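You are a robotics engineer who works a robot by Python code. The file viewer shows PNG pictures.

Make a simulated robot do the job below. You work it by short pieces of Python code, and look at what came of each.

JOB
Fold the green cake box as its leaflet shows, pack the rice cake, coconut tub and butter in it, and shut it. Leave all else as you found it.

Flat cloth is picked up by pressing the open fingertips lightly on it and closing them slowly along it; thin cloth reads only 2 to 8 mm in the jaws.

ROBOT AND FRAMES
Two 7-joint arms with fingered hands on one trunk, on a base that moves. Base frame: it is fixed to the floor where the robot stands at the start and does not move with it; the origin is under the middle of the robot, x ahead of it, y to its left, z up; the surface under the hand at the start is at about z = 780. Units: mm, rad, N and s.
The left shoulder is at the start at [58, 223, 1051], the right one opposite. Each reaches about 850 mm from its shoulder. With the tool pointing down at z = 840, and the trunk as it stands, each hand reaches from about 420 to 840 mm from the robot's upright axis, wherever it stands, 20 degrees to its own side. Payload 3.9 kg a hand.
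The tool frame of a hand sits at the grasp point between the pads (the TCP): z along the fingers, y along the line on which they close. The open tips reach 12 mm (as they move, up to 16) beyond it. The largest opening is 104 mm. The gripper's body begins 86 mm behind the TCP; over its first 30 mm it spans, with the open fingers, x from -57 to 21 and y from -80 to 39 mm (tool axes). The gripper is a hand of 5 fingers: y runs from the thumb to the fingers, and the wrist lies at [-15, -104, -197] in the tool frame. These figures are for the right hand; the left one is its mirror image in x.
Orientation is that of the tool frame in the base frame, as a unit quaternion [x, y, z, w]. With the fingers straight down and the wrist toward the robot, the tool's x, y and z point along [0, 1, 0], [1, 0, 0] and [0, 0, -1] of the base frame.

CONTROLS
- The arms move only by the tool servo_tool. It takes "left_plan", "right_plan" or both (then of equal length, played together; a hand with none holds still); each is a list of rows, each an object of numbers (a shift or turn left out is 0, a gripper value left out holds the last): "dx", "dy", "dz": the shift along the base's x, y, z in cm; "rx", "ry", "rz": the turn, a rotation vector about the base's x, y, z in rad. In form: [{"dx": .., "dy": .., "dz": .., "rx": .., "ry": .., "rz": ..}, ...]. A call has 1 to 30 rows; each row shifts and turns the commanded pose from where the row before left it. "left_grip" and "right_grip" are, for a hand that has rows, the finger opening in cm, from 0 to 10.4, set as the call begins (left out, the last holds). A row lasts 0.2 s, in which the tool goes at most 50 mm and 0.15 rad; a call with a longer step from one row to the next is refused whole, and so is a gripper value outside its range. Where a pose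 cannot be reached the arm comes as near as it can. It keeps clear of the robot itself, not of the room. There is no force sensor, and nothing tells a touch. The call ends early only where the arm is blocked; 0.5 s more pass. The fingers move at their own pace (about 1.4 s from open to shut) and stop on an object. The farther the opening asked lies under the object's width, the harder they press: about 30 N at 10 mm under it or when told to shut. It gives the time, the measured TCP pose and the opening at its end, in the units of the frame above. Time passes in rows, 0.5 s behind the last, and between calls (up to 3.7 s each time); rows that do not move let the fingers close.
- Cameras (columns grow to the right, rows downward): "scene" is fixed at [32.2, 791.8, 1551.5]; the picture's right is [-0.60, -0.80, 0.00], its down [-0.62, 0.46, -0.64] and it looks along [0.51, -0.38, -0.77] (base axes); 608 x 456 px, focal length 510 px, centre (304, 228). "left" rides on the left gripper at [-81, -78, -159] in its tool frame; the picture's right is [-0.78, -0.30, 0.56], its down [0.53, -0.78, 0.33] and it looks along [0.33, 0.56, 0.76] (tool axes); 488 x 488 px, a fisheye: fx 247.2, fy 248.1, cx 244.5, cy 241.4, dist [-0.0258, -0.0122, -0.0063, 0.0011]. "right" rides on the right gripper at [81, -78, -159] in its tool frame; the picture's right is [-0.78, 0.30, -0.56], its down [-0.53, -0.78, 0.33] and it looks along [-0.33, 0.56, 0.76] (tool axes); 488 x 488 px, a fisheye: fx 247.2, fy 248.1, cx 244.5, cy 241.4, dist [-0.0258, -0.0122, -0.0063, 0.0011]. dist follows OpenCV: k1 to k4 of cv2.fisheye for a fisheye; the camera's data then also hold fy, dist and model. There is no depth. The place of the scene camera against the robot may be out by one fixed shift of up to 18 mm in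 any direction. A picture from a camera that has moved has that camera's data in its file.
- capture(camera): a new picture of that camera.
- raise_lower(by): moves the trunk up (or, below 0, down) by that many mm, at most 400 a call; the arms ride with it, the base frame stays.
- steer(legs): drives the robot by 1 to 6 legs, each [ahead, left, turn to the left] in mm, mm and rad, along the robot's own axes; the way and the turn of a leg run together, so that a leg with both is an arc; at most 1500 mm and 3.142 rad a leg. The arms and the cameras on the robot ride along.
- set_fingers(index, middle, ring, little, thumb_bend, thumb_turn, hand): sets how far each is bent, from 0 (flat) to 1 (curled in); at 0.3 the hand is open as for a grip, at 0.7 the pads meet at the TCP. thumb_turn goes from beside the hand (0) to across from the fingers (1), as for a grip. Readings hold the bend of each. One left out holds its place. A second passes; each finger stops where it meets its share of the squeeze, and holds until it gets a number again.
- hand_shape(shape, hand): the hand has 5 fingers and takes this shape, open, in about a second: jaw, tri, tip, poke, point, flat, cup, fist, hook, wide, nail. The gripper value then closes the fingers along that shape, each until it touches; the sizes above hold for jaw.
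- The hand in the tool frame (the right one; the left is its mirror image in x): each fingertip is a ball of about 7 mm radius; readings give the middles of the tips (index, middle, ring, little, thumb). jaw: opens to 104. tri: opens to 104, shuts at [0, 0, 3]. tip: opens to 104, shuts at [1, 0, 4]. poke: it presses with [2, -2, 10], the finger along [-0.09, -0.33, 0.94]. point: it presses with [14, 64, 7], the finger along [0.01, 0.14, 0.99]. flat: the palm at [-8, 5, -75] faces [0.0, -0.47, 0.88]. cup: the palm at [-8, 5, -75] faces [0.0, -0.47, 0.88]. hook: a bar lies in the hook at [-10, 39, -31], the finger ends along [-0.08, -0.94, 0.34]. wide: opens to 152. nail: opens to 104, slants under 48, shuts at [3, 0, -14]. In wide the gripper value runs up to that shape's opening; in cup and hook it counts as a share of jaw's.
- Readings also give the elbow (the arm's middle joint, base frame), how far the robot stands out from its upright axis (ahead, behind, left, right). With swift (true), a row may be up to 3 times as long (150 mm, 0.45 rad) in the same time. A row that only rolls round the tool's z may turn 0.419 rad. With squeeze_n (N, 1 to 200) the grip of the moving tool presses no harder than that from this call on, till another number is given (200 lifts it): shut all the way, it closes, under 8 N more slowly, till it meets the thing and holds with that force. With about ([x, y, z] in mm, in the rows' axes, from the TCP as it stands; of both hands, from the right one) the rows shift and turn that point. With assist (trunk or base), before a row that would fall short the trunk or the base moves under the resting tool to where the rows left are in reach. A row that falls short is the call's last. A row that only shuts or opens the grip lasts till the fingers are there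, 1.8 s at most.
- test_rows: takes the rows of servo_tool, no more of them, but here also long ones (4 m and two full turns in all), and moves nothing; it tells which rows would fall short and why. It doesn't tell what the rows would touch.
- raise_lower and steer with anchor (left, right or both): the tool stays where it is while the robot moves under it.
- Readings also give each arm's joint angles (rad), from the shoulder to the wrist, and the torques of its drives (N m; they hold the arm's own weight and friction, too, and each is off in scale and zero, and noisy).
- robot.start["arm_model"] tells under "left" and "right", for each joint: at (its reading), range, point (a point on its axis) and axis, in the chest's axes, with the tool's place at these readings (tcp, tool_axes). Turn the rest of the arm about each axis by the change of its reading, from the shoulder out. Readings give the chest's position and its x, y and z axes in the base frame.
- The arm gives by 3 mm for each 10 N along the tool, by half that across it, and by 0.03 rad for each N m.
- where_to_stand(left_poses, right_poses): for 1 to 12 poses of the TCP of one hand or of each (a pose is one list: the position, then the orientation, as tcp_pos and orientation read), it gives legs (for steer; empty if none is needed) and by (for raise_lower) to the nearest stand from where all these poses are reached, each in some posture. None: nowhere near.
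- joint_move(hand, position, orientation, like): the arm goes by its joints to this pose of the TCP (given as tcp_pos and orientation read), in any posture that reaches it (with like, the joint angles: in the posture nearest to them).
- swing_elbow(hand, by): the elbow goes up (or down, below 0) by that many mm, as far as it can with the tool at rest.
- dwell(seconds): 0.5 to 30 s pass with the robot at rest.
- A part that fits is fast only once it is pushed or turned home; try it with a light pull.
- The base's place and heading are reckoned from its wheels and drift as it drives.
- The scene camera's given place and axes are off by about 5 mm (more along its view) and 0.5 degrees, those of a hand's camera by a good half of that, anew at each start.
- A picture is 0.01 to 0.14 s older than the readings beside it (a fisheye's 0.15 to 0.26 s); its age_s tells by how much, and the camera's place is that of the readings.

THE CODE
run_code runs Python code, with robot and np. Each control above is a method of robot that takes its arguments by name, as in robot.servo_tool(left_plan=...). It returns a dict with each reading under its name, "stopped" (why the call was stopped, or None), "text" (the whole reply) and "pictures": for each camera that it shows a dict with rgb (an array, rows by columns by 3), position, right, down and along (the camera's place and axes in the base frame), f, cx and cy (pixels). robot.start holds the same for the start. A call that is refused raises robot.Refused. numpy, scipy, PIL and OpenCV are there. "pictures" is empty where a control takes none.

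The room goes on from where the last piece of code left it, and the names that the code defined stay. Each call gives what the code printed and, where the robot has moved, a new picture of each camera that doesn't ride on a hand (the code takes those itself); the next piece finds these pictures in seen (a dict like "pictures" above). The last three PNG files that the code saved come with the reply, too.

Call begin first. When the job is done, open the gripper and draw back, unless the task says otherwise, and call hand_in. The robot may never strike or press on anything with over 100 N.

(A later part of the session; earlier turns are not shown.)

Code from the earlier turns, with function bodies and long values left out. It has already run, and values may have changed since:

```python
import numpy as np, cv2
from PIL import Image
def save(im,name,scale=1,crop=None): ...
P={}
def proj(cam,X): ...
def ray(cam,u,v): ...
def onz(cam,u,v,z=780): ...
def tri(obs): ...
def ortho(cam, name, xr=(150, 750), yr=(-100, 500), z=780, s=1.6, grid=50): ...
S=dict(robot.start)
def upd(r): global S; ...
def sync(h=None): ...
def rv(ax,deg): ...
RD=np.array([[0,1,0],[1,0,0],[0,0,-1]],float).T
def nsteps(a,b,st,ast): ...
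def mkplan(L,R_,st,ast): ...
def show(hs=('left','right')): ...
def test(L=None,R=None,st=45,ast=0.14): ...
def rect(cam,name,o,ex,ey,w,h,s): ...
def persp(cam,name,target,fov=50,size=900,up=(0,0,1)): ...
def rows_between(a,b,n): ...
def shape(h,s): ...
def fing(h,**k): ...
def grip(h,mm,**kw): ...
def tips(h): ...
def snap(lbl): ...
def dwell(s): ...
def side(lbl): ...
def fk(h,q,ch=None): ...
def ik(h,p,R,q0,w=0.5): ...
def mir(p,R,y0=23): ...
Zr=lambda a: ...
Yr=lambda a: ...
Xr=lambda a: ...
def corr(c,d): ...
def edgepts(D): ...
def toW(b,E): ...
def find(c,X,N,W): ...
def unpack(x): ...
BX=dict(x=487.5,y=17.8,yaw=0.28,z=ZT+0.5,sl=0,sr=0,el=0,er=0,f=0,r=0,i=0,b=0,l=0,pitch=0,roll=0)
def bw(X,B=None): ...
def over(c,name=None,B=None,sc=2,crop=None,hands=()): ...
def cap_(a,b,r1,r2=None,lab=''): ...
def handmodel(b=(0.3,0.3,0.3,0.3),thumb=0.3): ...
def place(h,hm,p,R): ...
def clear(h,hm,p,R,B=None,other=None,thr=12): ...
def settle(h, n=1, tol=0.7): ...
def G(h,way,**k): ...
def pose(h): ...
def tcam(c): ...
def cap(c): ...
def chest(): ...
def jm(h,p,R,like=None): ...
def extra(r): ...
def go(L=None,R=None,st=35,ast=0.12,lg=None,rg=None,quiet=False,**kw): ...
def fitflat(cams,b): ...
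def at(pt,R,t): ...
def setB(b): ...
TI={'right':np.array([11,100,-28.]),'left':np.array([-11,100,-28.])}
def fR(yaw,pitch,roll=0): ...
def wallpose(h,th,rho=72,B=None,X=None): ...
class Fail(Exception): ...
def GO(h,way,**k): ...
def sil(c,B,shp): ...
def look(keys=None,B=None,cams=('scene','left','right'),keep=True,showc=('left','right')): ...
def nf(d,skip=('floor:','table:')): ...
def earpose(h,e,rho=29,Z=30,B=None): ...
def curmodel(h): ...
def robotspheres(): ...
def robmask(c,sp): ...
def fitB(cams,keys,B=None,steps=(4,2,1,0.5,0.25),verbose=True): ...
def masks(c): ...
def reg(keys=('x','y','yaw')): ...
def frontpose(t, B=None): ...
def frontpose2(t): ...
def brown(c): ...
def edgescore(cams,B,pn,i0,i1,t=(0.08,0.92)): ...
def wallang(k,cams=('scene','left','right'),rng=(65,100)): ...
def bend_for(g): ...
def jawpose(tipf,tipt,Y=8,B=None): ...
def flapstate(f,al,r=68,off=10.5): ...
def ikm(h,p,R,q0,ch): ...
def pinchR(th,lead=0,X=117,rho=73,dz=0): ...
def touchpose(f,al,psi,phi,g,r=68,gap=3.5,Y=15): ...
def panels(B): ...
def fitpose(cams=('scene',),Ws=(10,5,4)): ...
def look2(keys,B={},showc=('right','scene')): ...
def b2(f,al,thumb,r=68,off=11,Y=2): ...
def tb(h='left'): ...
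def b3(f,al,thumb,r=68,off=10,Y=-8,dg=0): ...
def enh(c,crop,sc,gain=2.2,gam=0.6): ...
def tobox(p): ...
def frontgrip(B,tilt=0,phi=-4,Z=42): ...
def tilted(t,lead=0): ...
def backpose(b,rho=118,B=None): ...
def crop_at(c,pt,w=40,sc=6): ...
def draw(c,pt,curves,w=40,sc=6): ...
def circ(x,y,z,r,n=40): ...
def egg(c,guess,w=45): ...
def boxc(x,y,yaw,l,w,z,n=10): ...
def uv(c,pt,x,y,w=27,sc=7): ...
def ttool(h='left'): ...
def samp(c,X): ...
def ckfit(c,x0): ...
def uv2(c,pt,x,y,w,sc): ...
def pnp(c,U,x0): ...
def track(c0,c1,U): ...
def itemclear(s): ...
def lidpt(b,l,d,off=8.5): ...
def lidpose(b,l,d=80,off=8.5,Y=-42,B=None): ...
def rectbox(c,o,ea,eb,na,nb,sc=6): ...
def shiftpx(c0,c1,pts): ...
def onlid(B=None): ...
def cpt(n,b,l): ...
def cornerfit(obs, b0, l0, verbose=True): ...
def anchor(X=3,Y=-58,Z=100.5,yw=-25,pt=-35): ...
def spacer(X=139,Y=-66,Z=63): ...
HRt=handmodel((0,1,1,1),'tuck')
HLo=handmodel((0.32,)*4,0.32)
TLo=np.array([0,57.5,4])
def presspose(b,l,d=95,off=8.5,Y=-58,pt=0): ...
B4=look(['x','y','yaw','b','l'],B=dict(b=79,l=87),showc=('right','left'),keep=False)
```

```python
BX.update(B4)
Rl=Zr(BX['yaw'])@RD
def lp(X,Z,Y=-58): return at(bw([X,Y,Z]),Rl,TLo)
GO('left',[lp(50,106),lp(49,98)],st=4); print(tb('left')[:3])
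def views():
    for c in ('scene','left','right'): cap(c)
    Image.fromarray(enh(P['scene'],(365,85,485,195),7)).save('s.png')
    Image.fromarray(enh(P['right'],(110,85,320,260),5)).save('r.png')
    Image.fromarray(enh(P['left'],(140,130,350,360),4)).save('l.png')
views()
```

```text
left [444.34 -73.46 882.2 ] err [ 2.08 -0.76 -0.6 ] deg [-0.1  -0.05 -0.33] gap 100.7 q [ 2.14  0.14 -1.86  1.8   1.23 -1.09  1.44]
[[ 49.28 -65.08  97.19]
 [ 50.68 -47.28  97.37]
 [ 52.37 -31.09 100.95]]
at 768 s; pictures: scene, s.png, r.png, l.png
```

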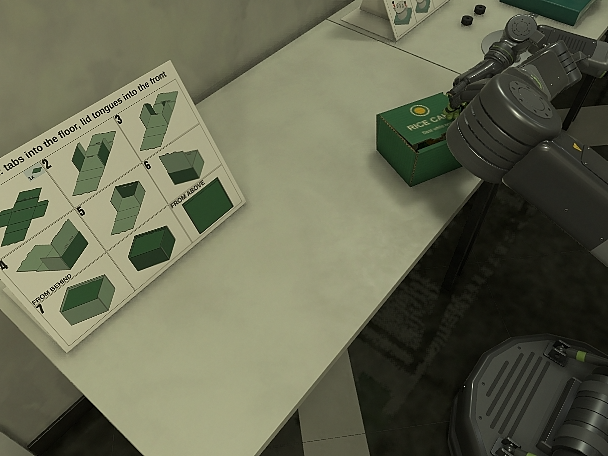

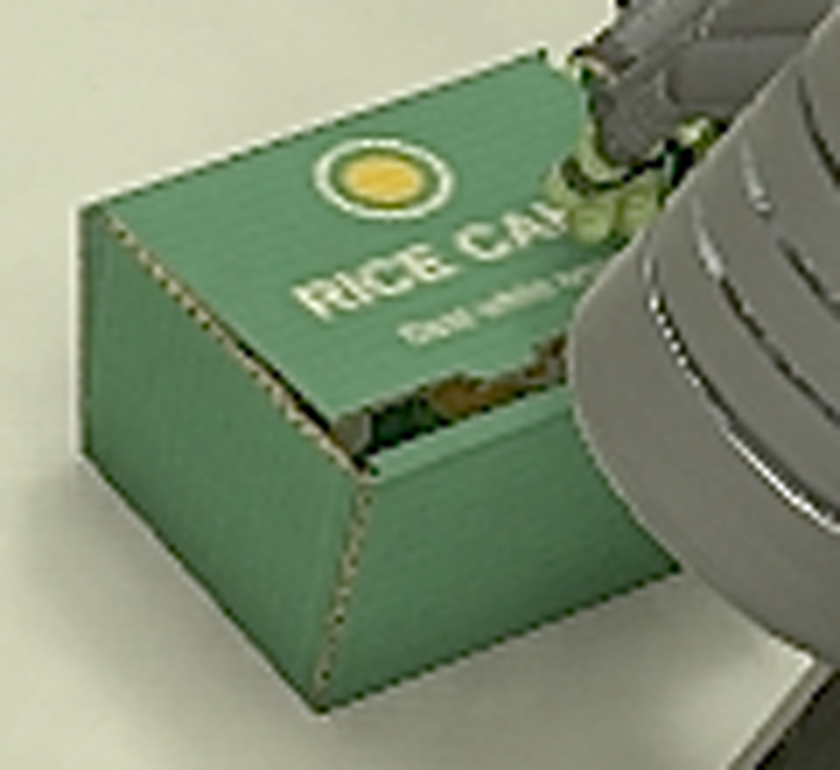

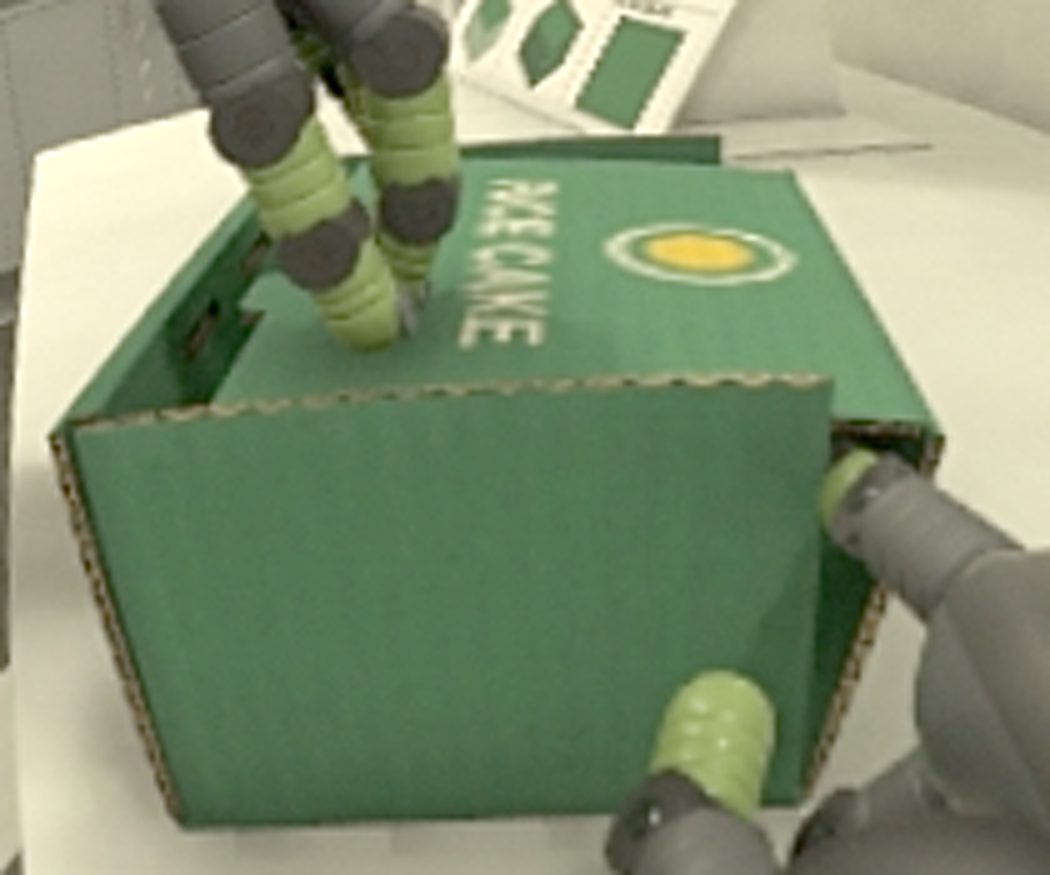

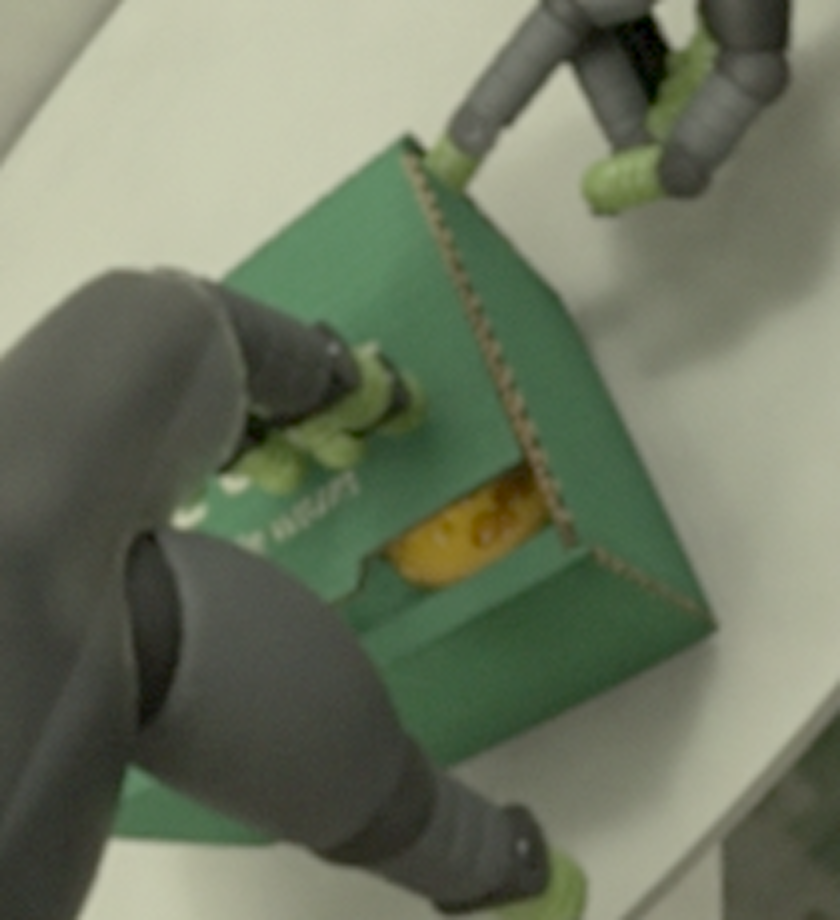

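```python
def onY(c,u,v,Y,B=None):
    B=B or BX; Rb_=Zr(B['yaw']); o=Rb_.T@(c['position']-bw([0,0,0],B)); d=Rb_.T@ray(c,u,v); return o+d*(Y-o[1])/d[1]
def rpx(x,y): return (110+(x+.5)/5-.5,85+(y+.5)/5-.5)
c=P['right']
print('cam',tobox(c['position']))
print('tongue near tip top',onY(c,*rpx(241,307),-33),onY(c,*rpx(241,307),-35))
print('tongue root near',onY(c,*rpx(264,314),-37))
print('slot near end',onY(c,*rpx(187,345),-38),onY(c,*rpx(189,362),-38))
print('wall corner',onY(c,*rpx(76,433),-86.5),onY(c,*rpx(832,380),-86.5),'lid crease',onY(c,*rpx(925,424),-81.7))
im=enh(c,(135,120,185,175),16); 
for q,col in (([9.3,-38,85.3],(255,0,0)),([9.3,-38,79.5],(255,0,0)),([9.3,-12,85.3],(255,0,0)),([9.3,-12,79.5],(255,0,0)),([9.3,-38,93.5],(0,0,255)),([9.3,-12,93.5],(0,0,255))):
    u=proj(c,bw(q)); cv2.circle(im,(int((u[0]-135+.5)*16),int((u[1]-120+.5)*16)),3,col,-1)
Image.fromarray(im).save('z.png')
```

```text
cam [  83.49 -265.86  172.24]
tongue near tip top [ 17.06 -33.    89.37] [ 17.63 -35.    90.08]
tongue root near [ 22.68 -37.    88.67]
slot near end [  5.9  -38.    84.48] [  5.64 -38.    80.68]
wall corner [ -0.4  -86.5   90.31] [124.56 -86.5   90.03] lid crease [142.55 -81.7   79.6 ]
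at 768 s; pictures: z.png
```

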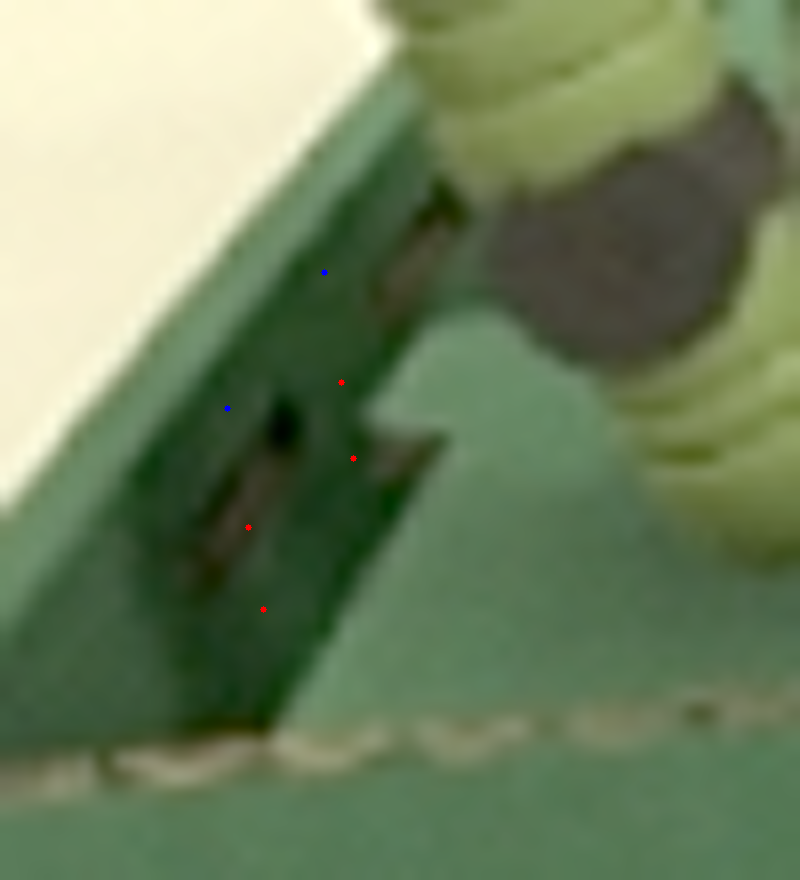

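```python
GO('left',[lp(48,94)],st=2); print(tb('left')[:2])
c0=cap('right'); s0=cap('scene')
im0=enh(c0,(135,120,185,175),12)
sync('right'); p,R=pose('right'); ey=Zr(BX['yaw'])@np.array([0,1,0]); ex=Zr(BX['yaw'])@np.array([1,0,0])
GO('right',[(p-ey*10+[0,0,2],R)],st=2); print(tb('right')[0])
views(); print(shiftpx(s0,P['scene'],[[0,88,0],[129,88,0]]).tolist())
Image.fromarray(im0).save('l.png')
```

```text
left [443.39 -72.71 878.2 ] err [ 2.06 -0.37 -0.6 ] deg [-0.1  -0.05 -0.33] gap 101.0 q [ 2.13  0.14 -1.87  1.8   1.22 -1.09  1.45]
[[ 48.12 -64.72  93.19]
 [ 48.83 -46.32  93.07]]
right [ 496.26 -206.05  799.8 ] err [ 0.26 -2.21 -0.3 ] deg [-0.08 -0.12  0.  ] gap 48.5 q [ 1.06  0.85 -0.79  1.25  2.09 -1.3  -0.53]
[130.31 -84.52  56.87]
[[0.4000000059604645, -0.699999988079071], [0.0, -0.6000000238418579]]
at 771 s; pictures: scene, s.png, r.png, l.png
```

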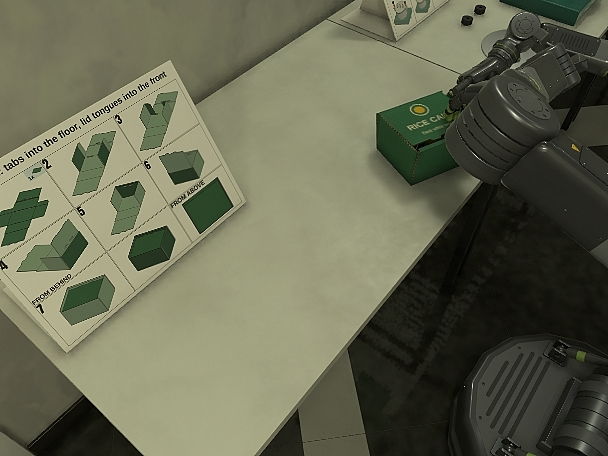

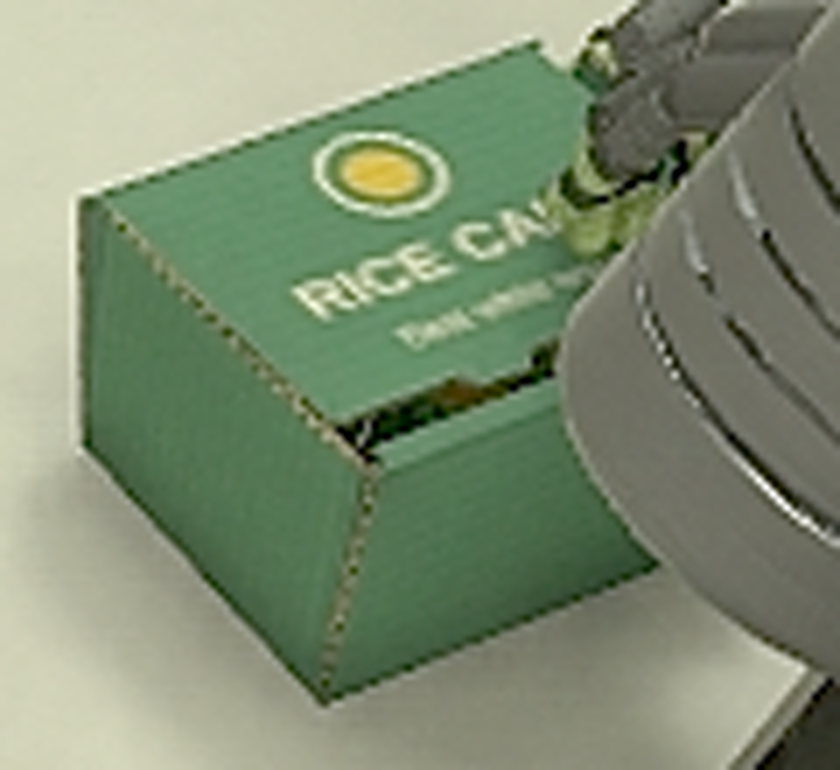

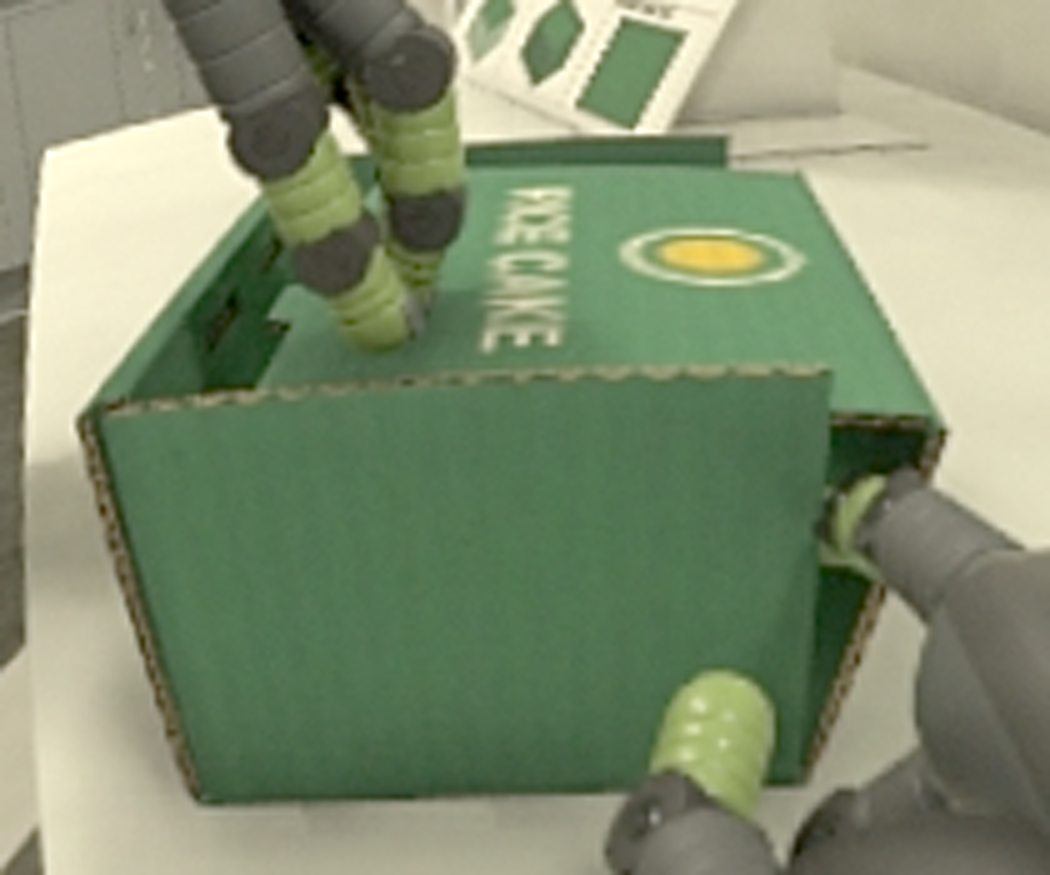

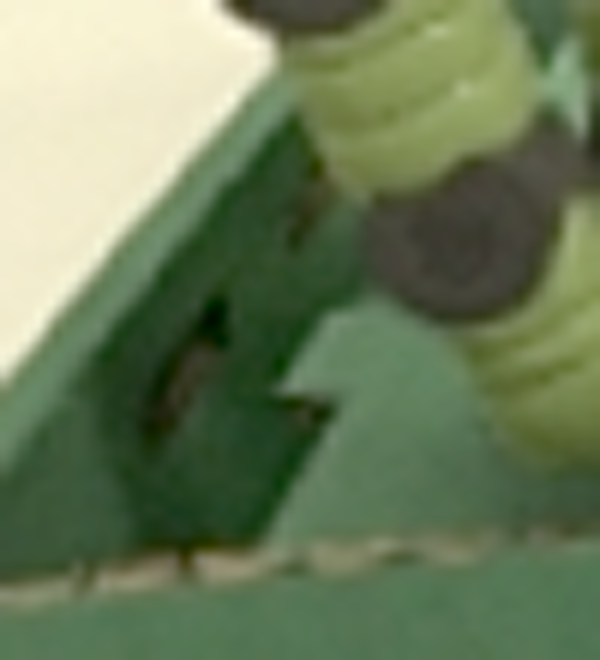

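```python
GO('right',[(p-ey*30+[0,0,5],R)],st=2); print(tb('right')[0]); dwell(1.0)
views(); print(shiftpx(s0,P['scene'],[[0,88,0],[129,88,0]]).tolist()); print(tb('left')[:2])
```

```text
right [ 489.94 -223.65  805.4 ] err [ 1.21 -1.17  2.3 ] deg [ 0.03 -0.03  0.1 ] gap 49.5 q [ 1.05  0.88 -0.77  1.25  2.11 -1.33 -0.55]
[ 129.06 -101.56   67.61]
[[0.10000000149011612, -1.399999976158142], [0.699999988079071, -1.600000023841858]]
[[ 48.13 -65.53  92.39]
 [ 49.43 -47.13  92.07]]
at 775 s; pictures: scene, s.png, r.png, l.png
```

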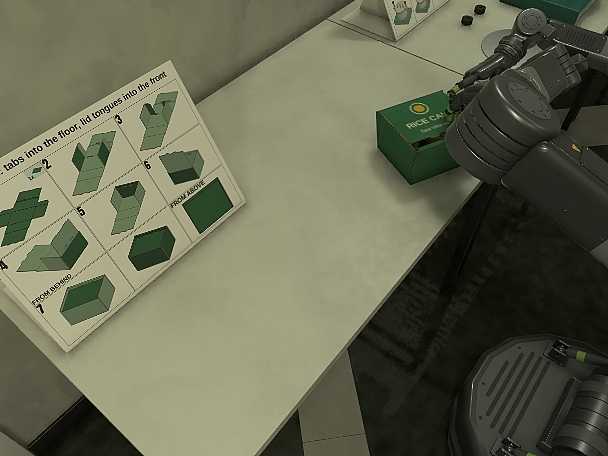

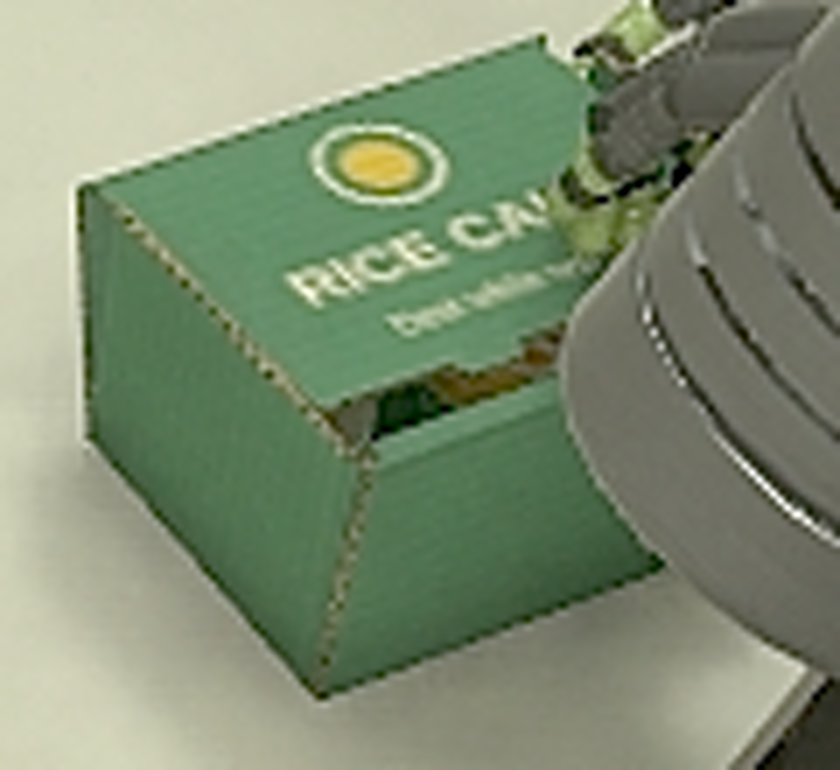

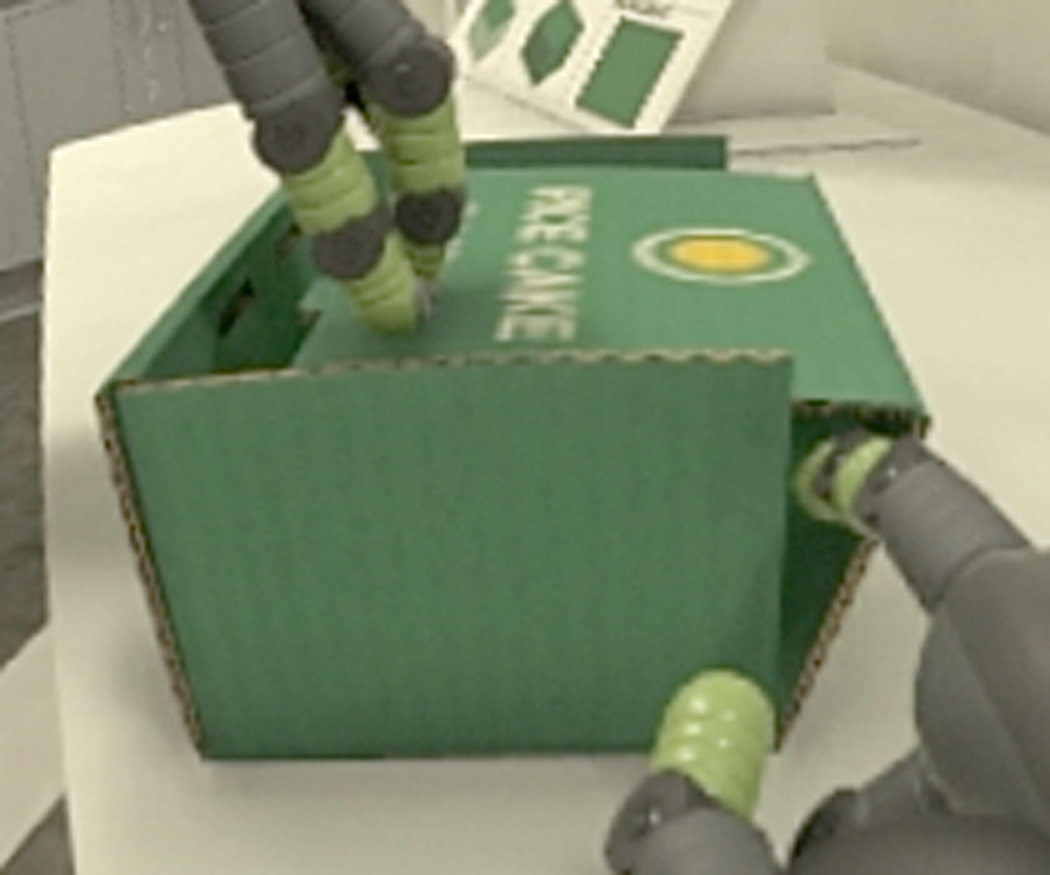

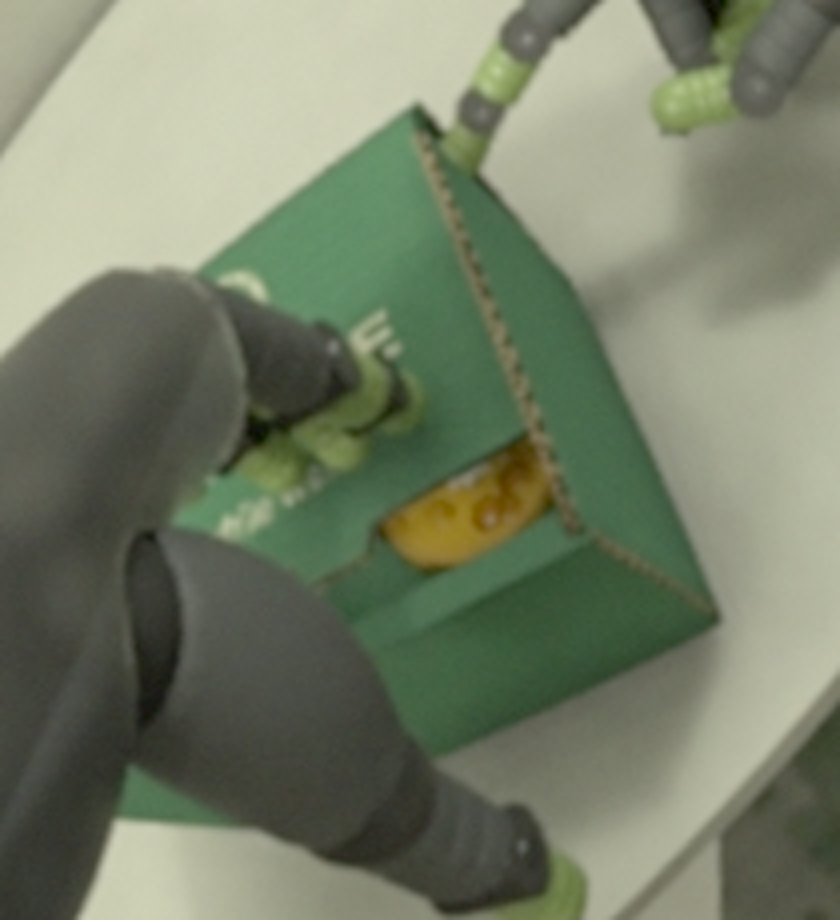

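```python
obs=[(P['right'],(110,85),5,dict(rft=(122,388),rrt=(792,357),frb=(203,758),rrb=(777,750),lrt=(725,138),crl=(812,177)))]
c=P['right']; print(onY(c,*rpx(122,388),-86.5),onY(c,*rpx(792,357),-86.5),onY(c,*rpx(777,750),-88),onY(c,*rpx(203,758),-88),'crease',onY(c,*rpx(928,415),-86))
B4=look(['x','y','yaw'],B=dict(b=74,l=106),showc=(),keep=False)
BX.update(x=B4['x'],y=B4['y'],yaw=B4['yaw'],b=74,l=106)
def pusher(X,Y=-45,Z=62): return at(bw([X,Y,Z]),Zr(BX['yaw'])@fR(92,10,40),TI['right'])
for X,b in ((164,74),(138,90)): print(clear('right',HRt,*pusher(X),B=dict(BX,b=b,l=180-b),other=place('left',HLo,*pose('left')),thr=22))
way=[pusher(140,-112,66),pusher(170,-112),pusher(170,-45),pusher(162)]
test(R=way+[pusher(136)])
GO('right',way,st=12); print(tb('right')[0])
views()
```

```text
[ -1.62 -86.5   90.02] [124.06 -86.5   86.53] [126.33 -88.    -8.88] [ -5.29 -88.    -1.89] crease [151.57 -86.    74.18]
fit 25192 17440 {'x': 468.8, 'y': -25.2, 'yaw': -24.5}
{'b:thumb_tip': 3, 'sr:thumb_tip': 8, 'b:index_tip': 10, 'b:index': 10, 'l:index': 10, 'l:index_tip': 11, 'table:little': 13, 'table:little_tip': 13, 'table:ring': 14, 'table:ring_tip': 15}
{'sr:thumb_tip': 2, 'b:index_tip': 3, 'b:index': 5, 'sr:index': 8, 'l:index': 8, 'b:thumb_tip': 10, 'l:index_tip': 11, 'table:little': 13, 'table:little_tip': 13, 'table:ring': 14, 'table:ring_tip': 15}
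every row is in reach
right fingertips at the last pose, as now bent (base frame): [[585.0, 17.0, 843.0], [566.0, -90.0, 825.0], [578.0, -98.0, 819.0], [590.0, -103.0, 815.0], [550.0, -37.0, 831.0]]
right [ 531.86 -190.87  791.1 ] err [ 0.32 -0.89 -0.46] deg [-0.13  0.12 -0.33] gap 50.8 q [ 1.11  0.72 -0.78  1.03  2.12 -1.33 -0.65]
[161.82 -46.97  61.87]
at 778 s; pictures: scene, s.png, r.png, l.png
```

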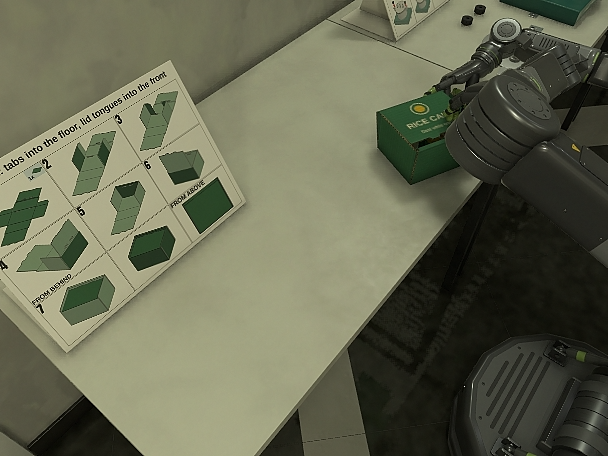

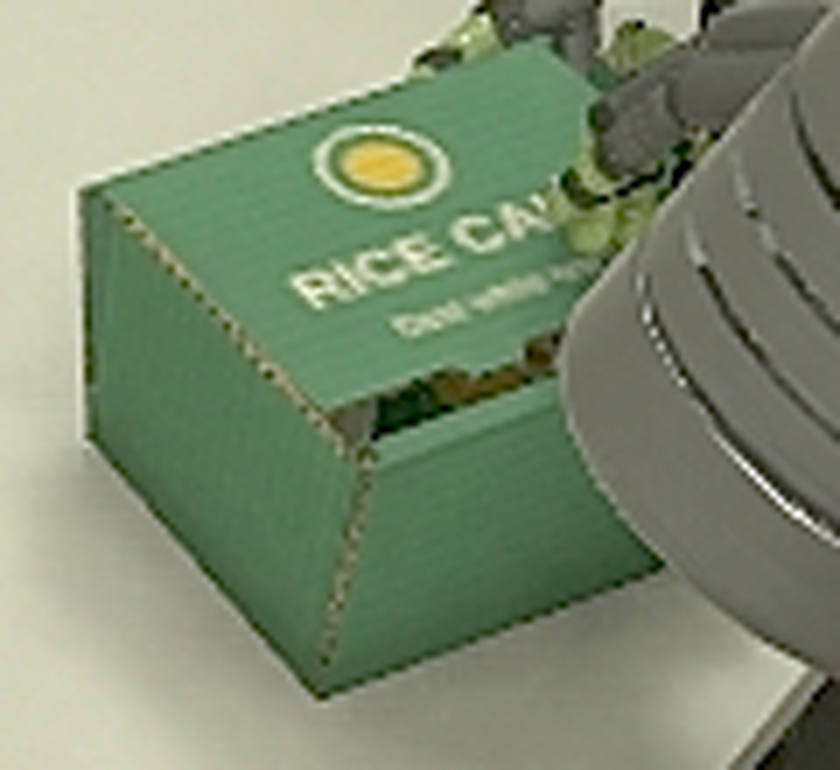

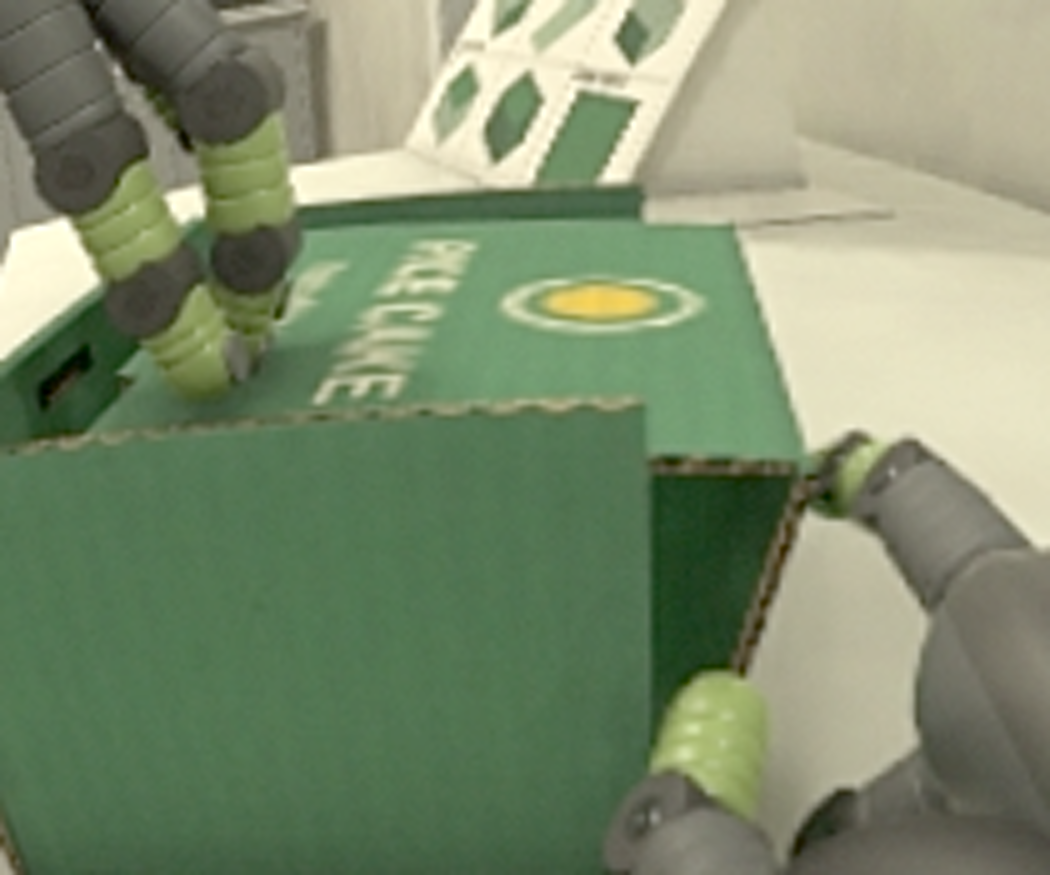

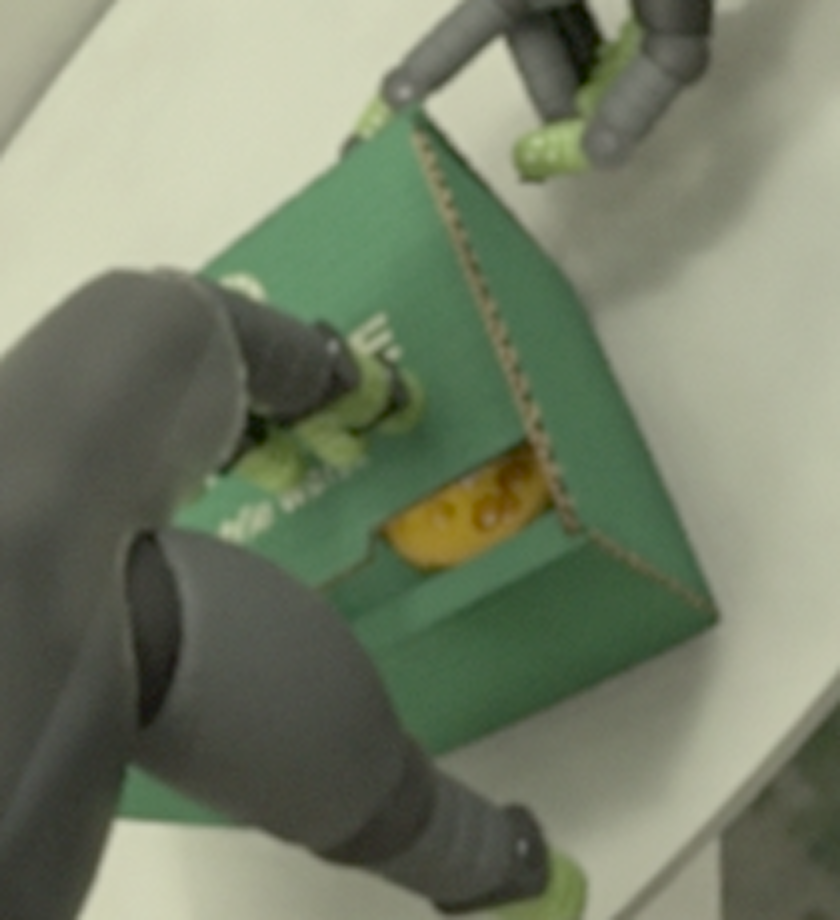

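```python
sync('left'); t=tb('left'); print(t[[0,1,4]])
p,R=pose('left'); tipw=p+R@TLo
Rl=Zr(BX['yaw']+1)@Yr(-10)@RD
tgt=tipw+Zr(BX['yaw'])@[4,0,0]
GO('left',[at(tgt,Rl,TLo)],st=4,ast=0.04); print(tb('left')[[0,1,4]])
fing('left',thumb_bend=0.6); dwell(0.7); print(tb('left')[[0,1,4]],S['left_bend'])
for c in ('scene','left','right'): cap(c)
Image.fromarray(enh(P['right'],(60,85,300,280),4)).save('r.png')
Image.fromarray(enh(P['left'],(140,130,350,360),4)).save('l.png')
```

```text
[[ 52.49 -58.83  92.49]
 [ 53.01 -41.18  92.27]
 [-61.55 -56.94  95.01]]
left [447.52 -73.94 868.1 ] err [ 0.06 -0.21  0.56] deg [-0.02 -0.09  0.13] gap 101.7 q [ 2.12  0.16 -1.92  1.93  0.92 -1.08  1.65]
[[ 56.49 -58.81  92.81]
 [ 58.31 -41.47  93.2 ]
 [-56.15 -53.43  75.53]]
[[ 56.38 -58.83  92.77]
 [ 58.2  -41.49  93.19]
 [-38.73 -56.79  74.41]] [0.32, 0.31, 0.31, 0.32, 0.35, 0.97]
at 781 s; pictures: scene, r.png, l.png
```

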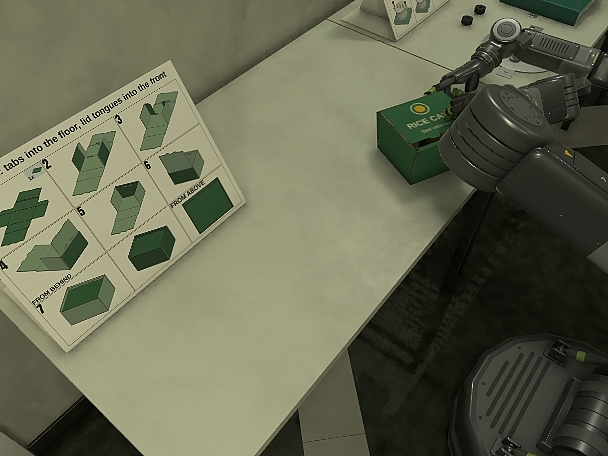

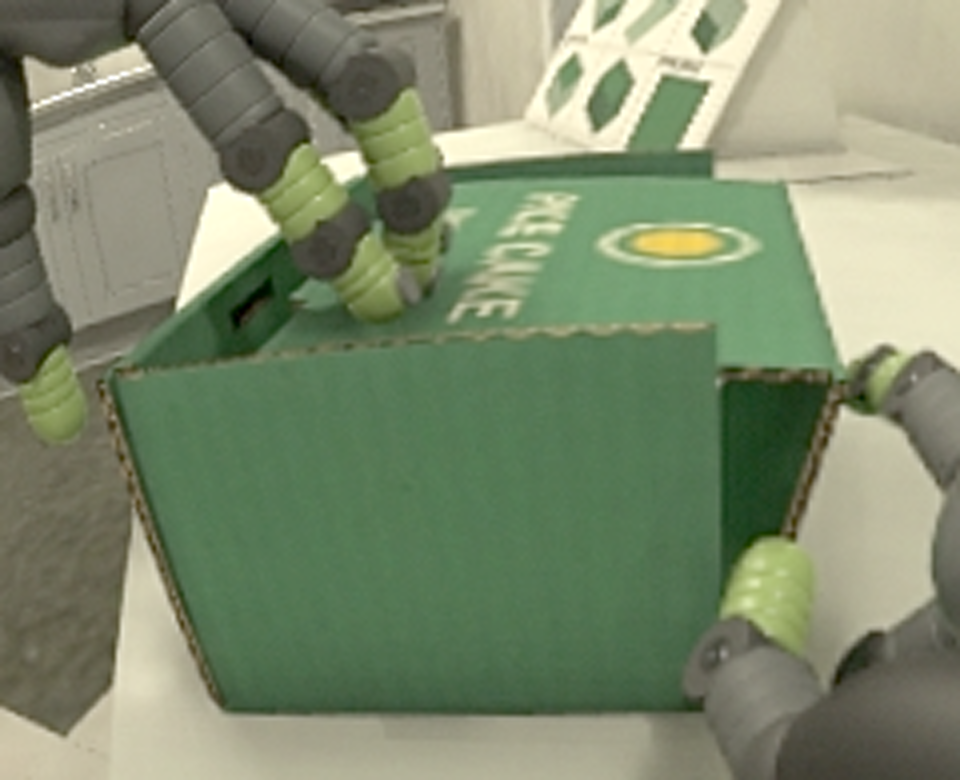

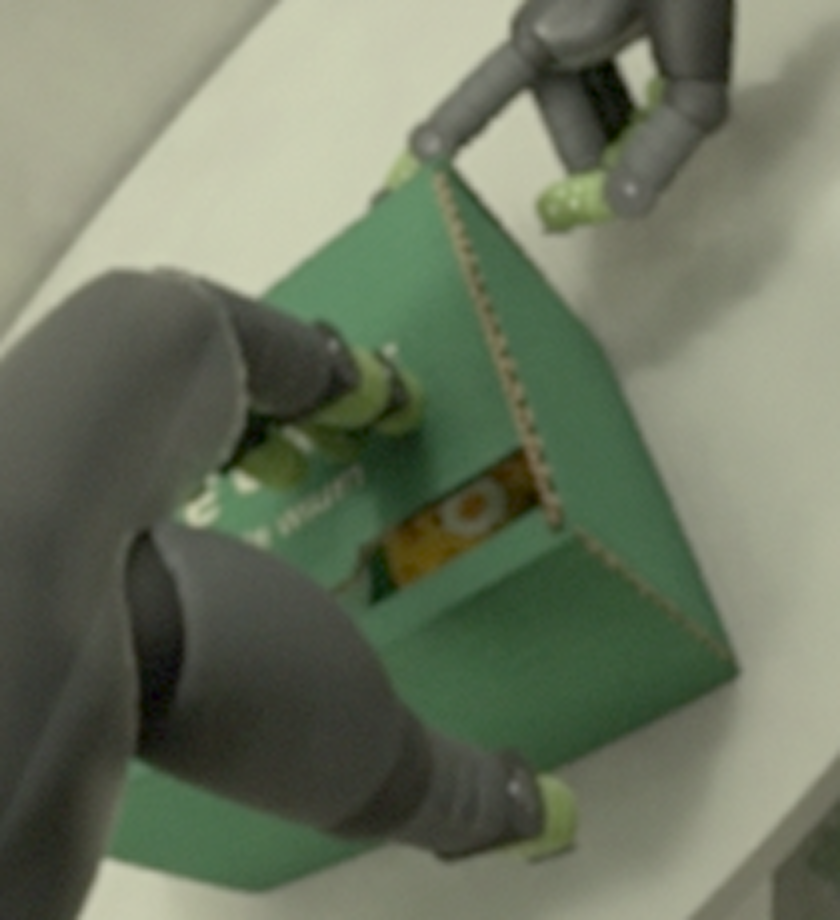

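```python
dwell(1.0); print(tb('left')[[0,1,4]],S['left_bend'],ttool('left')[4])
r=fing('left',thumb_bend=0.6); print(r['text'][:900]); dwell(1.0); print(tb('left')[[0,1,4]],S['left_bend'],ttool('left')[4])
for c in ('scene','left','right'): cap(c)
Image.fromarray(enh(P['right'],(60,85,300,280),4)).save('r.png')
```

```text
[[ 56.38 -58.83  92.77]
 [ 58.2  -41.49  93.19]
 [-26.59 -57.45  76.48]] [0.32, 0.31, 0.31, 0.32, 0.61, 0.98] [ -3.8 -28.9   5.7]
clock: 782.5
left_tcp_pos: [450.8, 35.6, 868.0]
left_orientation: [0.76, 0.644, 0.058, 0.067]
left_finger_gap: 69.7
left_shape: fingers
left_bend: [0.32, 0.31, 0.31, 0.32, 0.61, 0.98]
left_fingertips: [[-6.8, 55.6, 4.3], [10.5, 57.8, 4.3], [27.2, 58.5, 0.5], [42.9, 56.5, -17.8], [-3.8, -28.9, 5.7]]
left_joint angles: [2.119, 0.162, -1.92, 1.927, 0.923, -1.079, 1.649]
left_joint torques: [13.03, 0.88, 7.03, -1.0, -0.53, -0.16, -0.02]
left_elbow: [250.6, 348.0, 1153.4]
right_tcp_pos: [562.6, -57.3, 791.6]
right_orientation: [0.196, 0.908, 0.21, -0.304]
right_finger_gap: 50.8
right_shape: fingers
right_bend: [0.01, 1.0, 1.0, 1.0, 0.98, 0.87]
right_fingertips: [[12.3, 95.6, -25.7], [-10.8, -7.0, -57.3], [-24.9, -9.6, -62.1], [-36.6, -9.9, -66.2], [18.0, 30.5, -27.3]]
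right_joint angles: [1.115, 0.721, -0.78, 1.045, 2.117, -1.333, -0.648]
right_joint torques: [23.81, 3.65, 4.54, 4.74, 1.57, 0
[[ 56.38 -58.83  92.77]
 [ 58.2  -41.49  93.19]
 [-26.59 -57.45  76.48]] [0.32, 0.31, 0.31, 0.32, 0.61, 0.98] [ -3.8 -28.9   5.7]
at 784 s; pictures: scene, r.png
```

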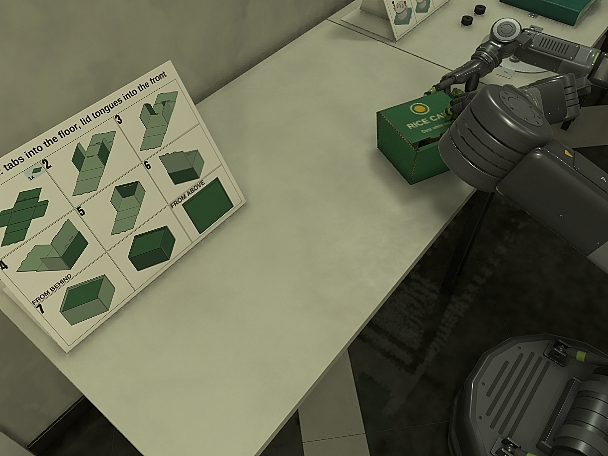

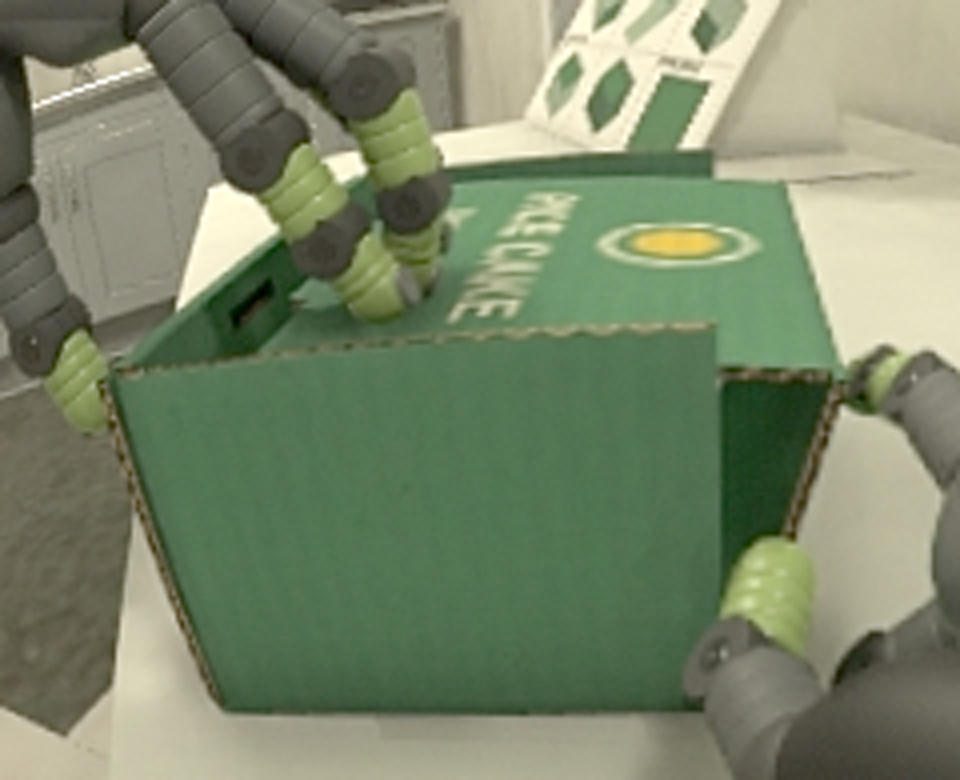

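```python
c0=cap('right')
for bd in (0.70,0.75,0.79):
    fing('left',thumb_bend=bd); dwell(1.5); c=cap('right'); d=shiftpx(c0,c,[[0,-88,0],[128,-86.5,91.6]])
    print(bd,tb('left')[4],S['left_bend'],d.tolist())
    if np.abs(d).max()>0.6 or tb('left')[4][0]>-10.5: break
cap('left')
Image.fromarray(enh(P['right'],(60,85,300,280),4)).save('r.png')
Image.fromarray(enh(P['left'],(140,130,350,360),4)).save('l.png')
```

```text
0.7 [-10.33 -57.74  79.8 ] [0.32, 0.31, 0.31, 0.32, 0.73, 0.98] [[-0.10000000149011612, 0.0], [0.10000000149011612, -0.10000000149011612]]
at 786 s; pictures: scene, r.png, l.png
```

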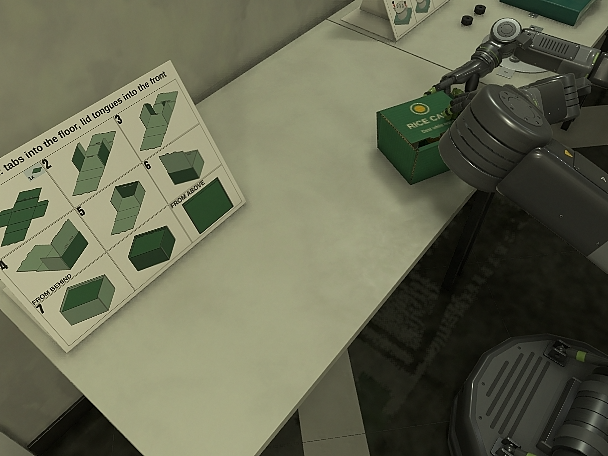

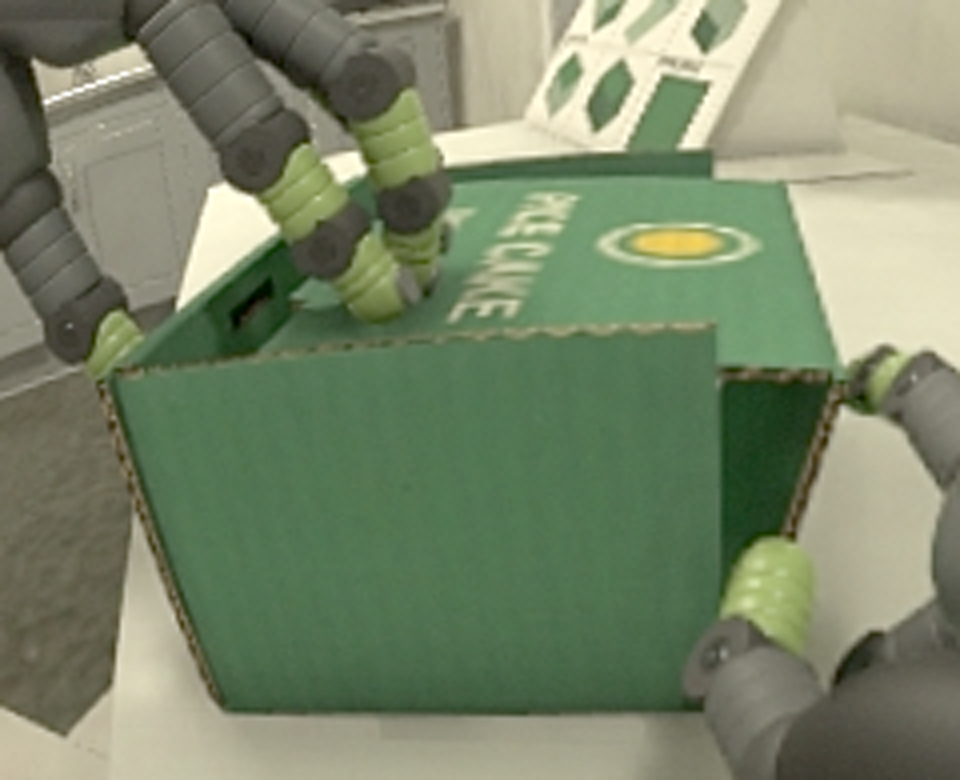

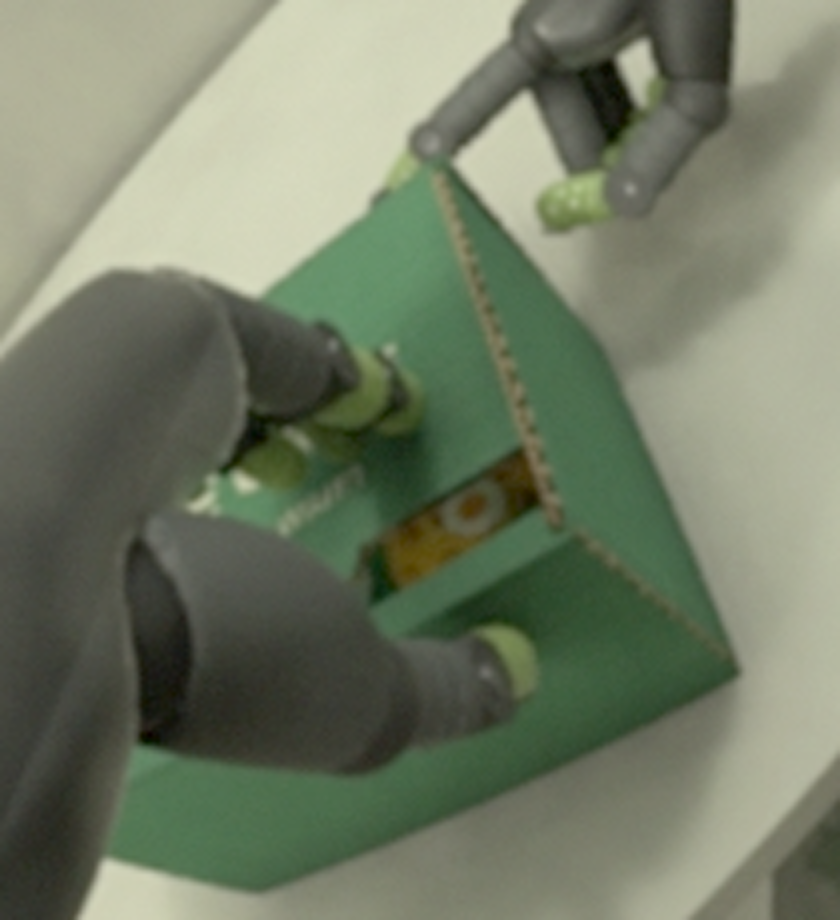

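```python
GO('right',[pusher(156,-49),pusher(148,-51)],st=2); print(tb('right')[0],tb('left')[[0,1,4]])
def v2():
    for c in ('scene','left','right'): cap(c)
    c=P['right']; u=proj(c,bw([9,-25,84])).astype(int)
    Image.fromarray(enh(c,(u[0]-25,u[1]-22,u[0]+35,u[1]+23),16)).save('z.png')
    Image.fromarray(enh(P['right'],(60,85,300,280),4)).save('r.png')
    Image.fromarray(enh(P['left'],(140,130,350,360),4)).save('l.png')
v2()
```

```text
right [ 516.39 -191.77  792.3 ] err [ 0.08 -2.14  0.74] deg [-0.09  0.22 -0.31] gap 51.5 q [ 1.06  0.77 -0.76  1.15  2.13 -1.3  -0.62]
[148.07 -52.24  63.22] [[ 56.38 -58.83  92.67]
 [ 58.2  -41.49  93.09]
 [-10.33 -57.74  79.8 ]]
at 788 s; pictures: scene, z.png, r.png, l.png
```

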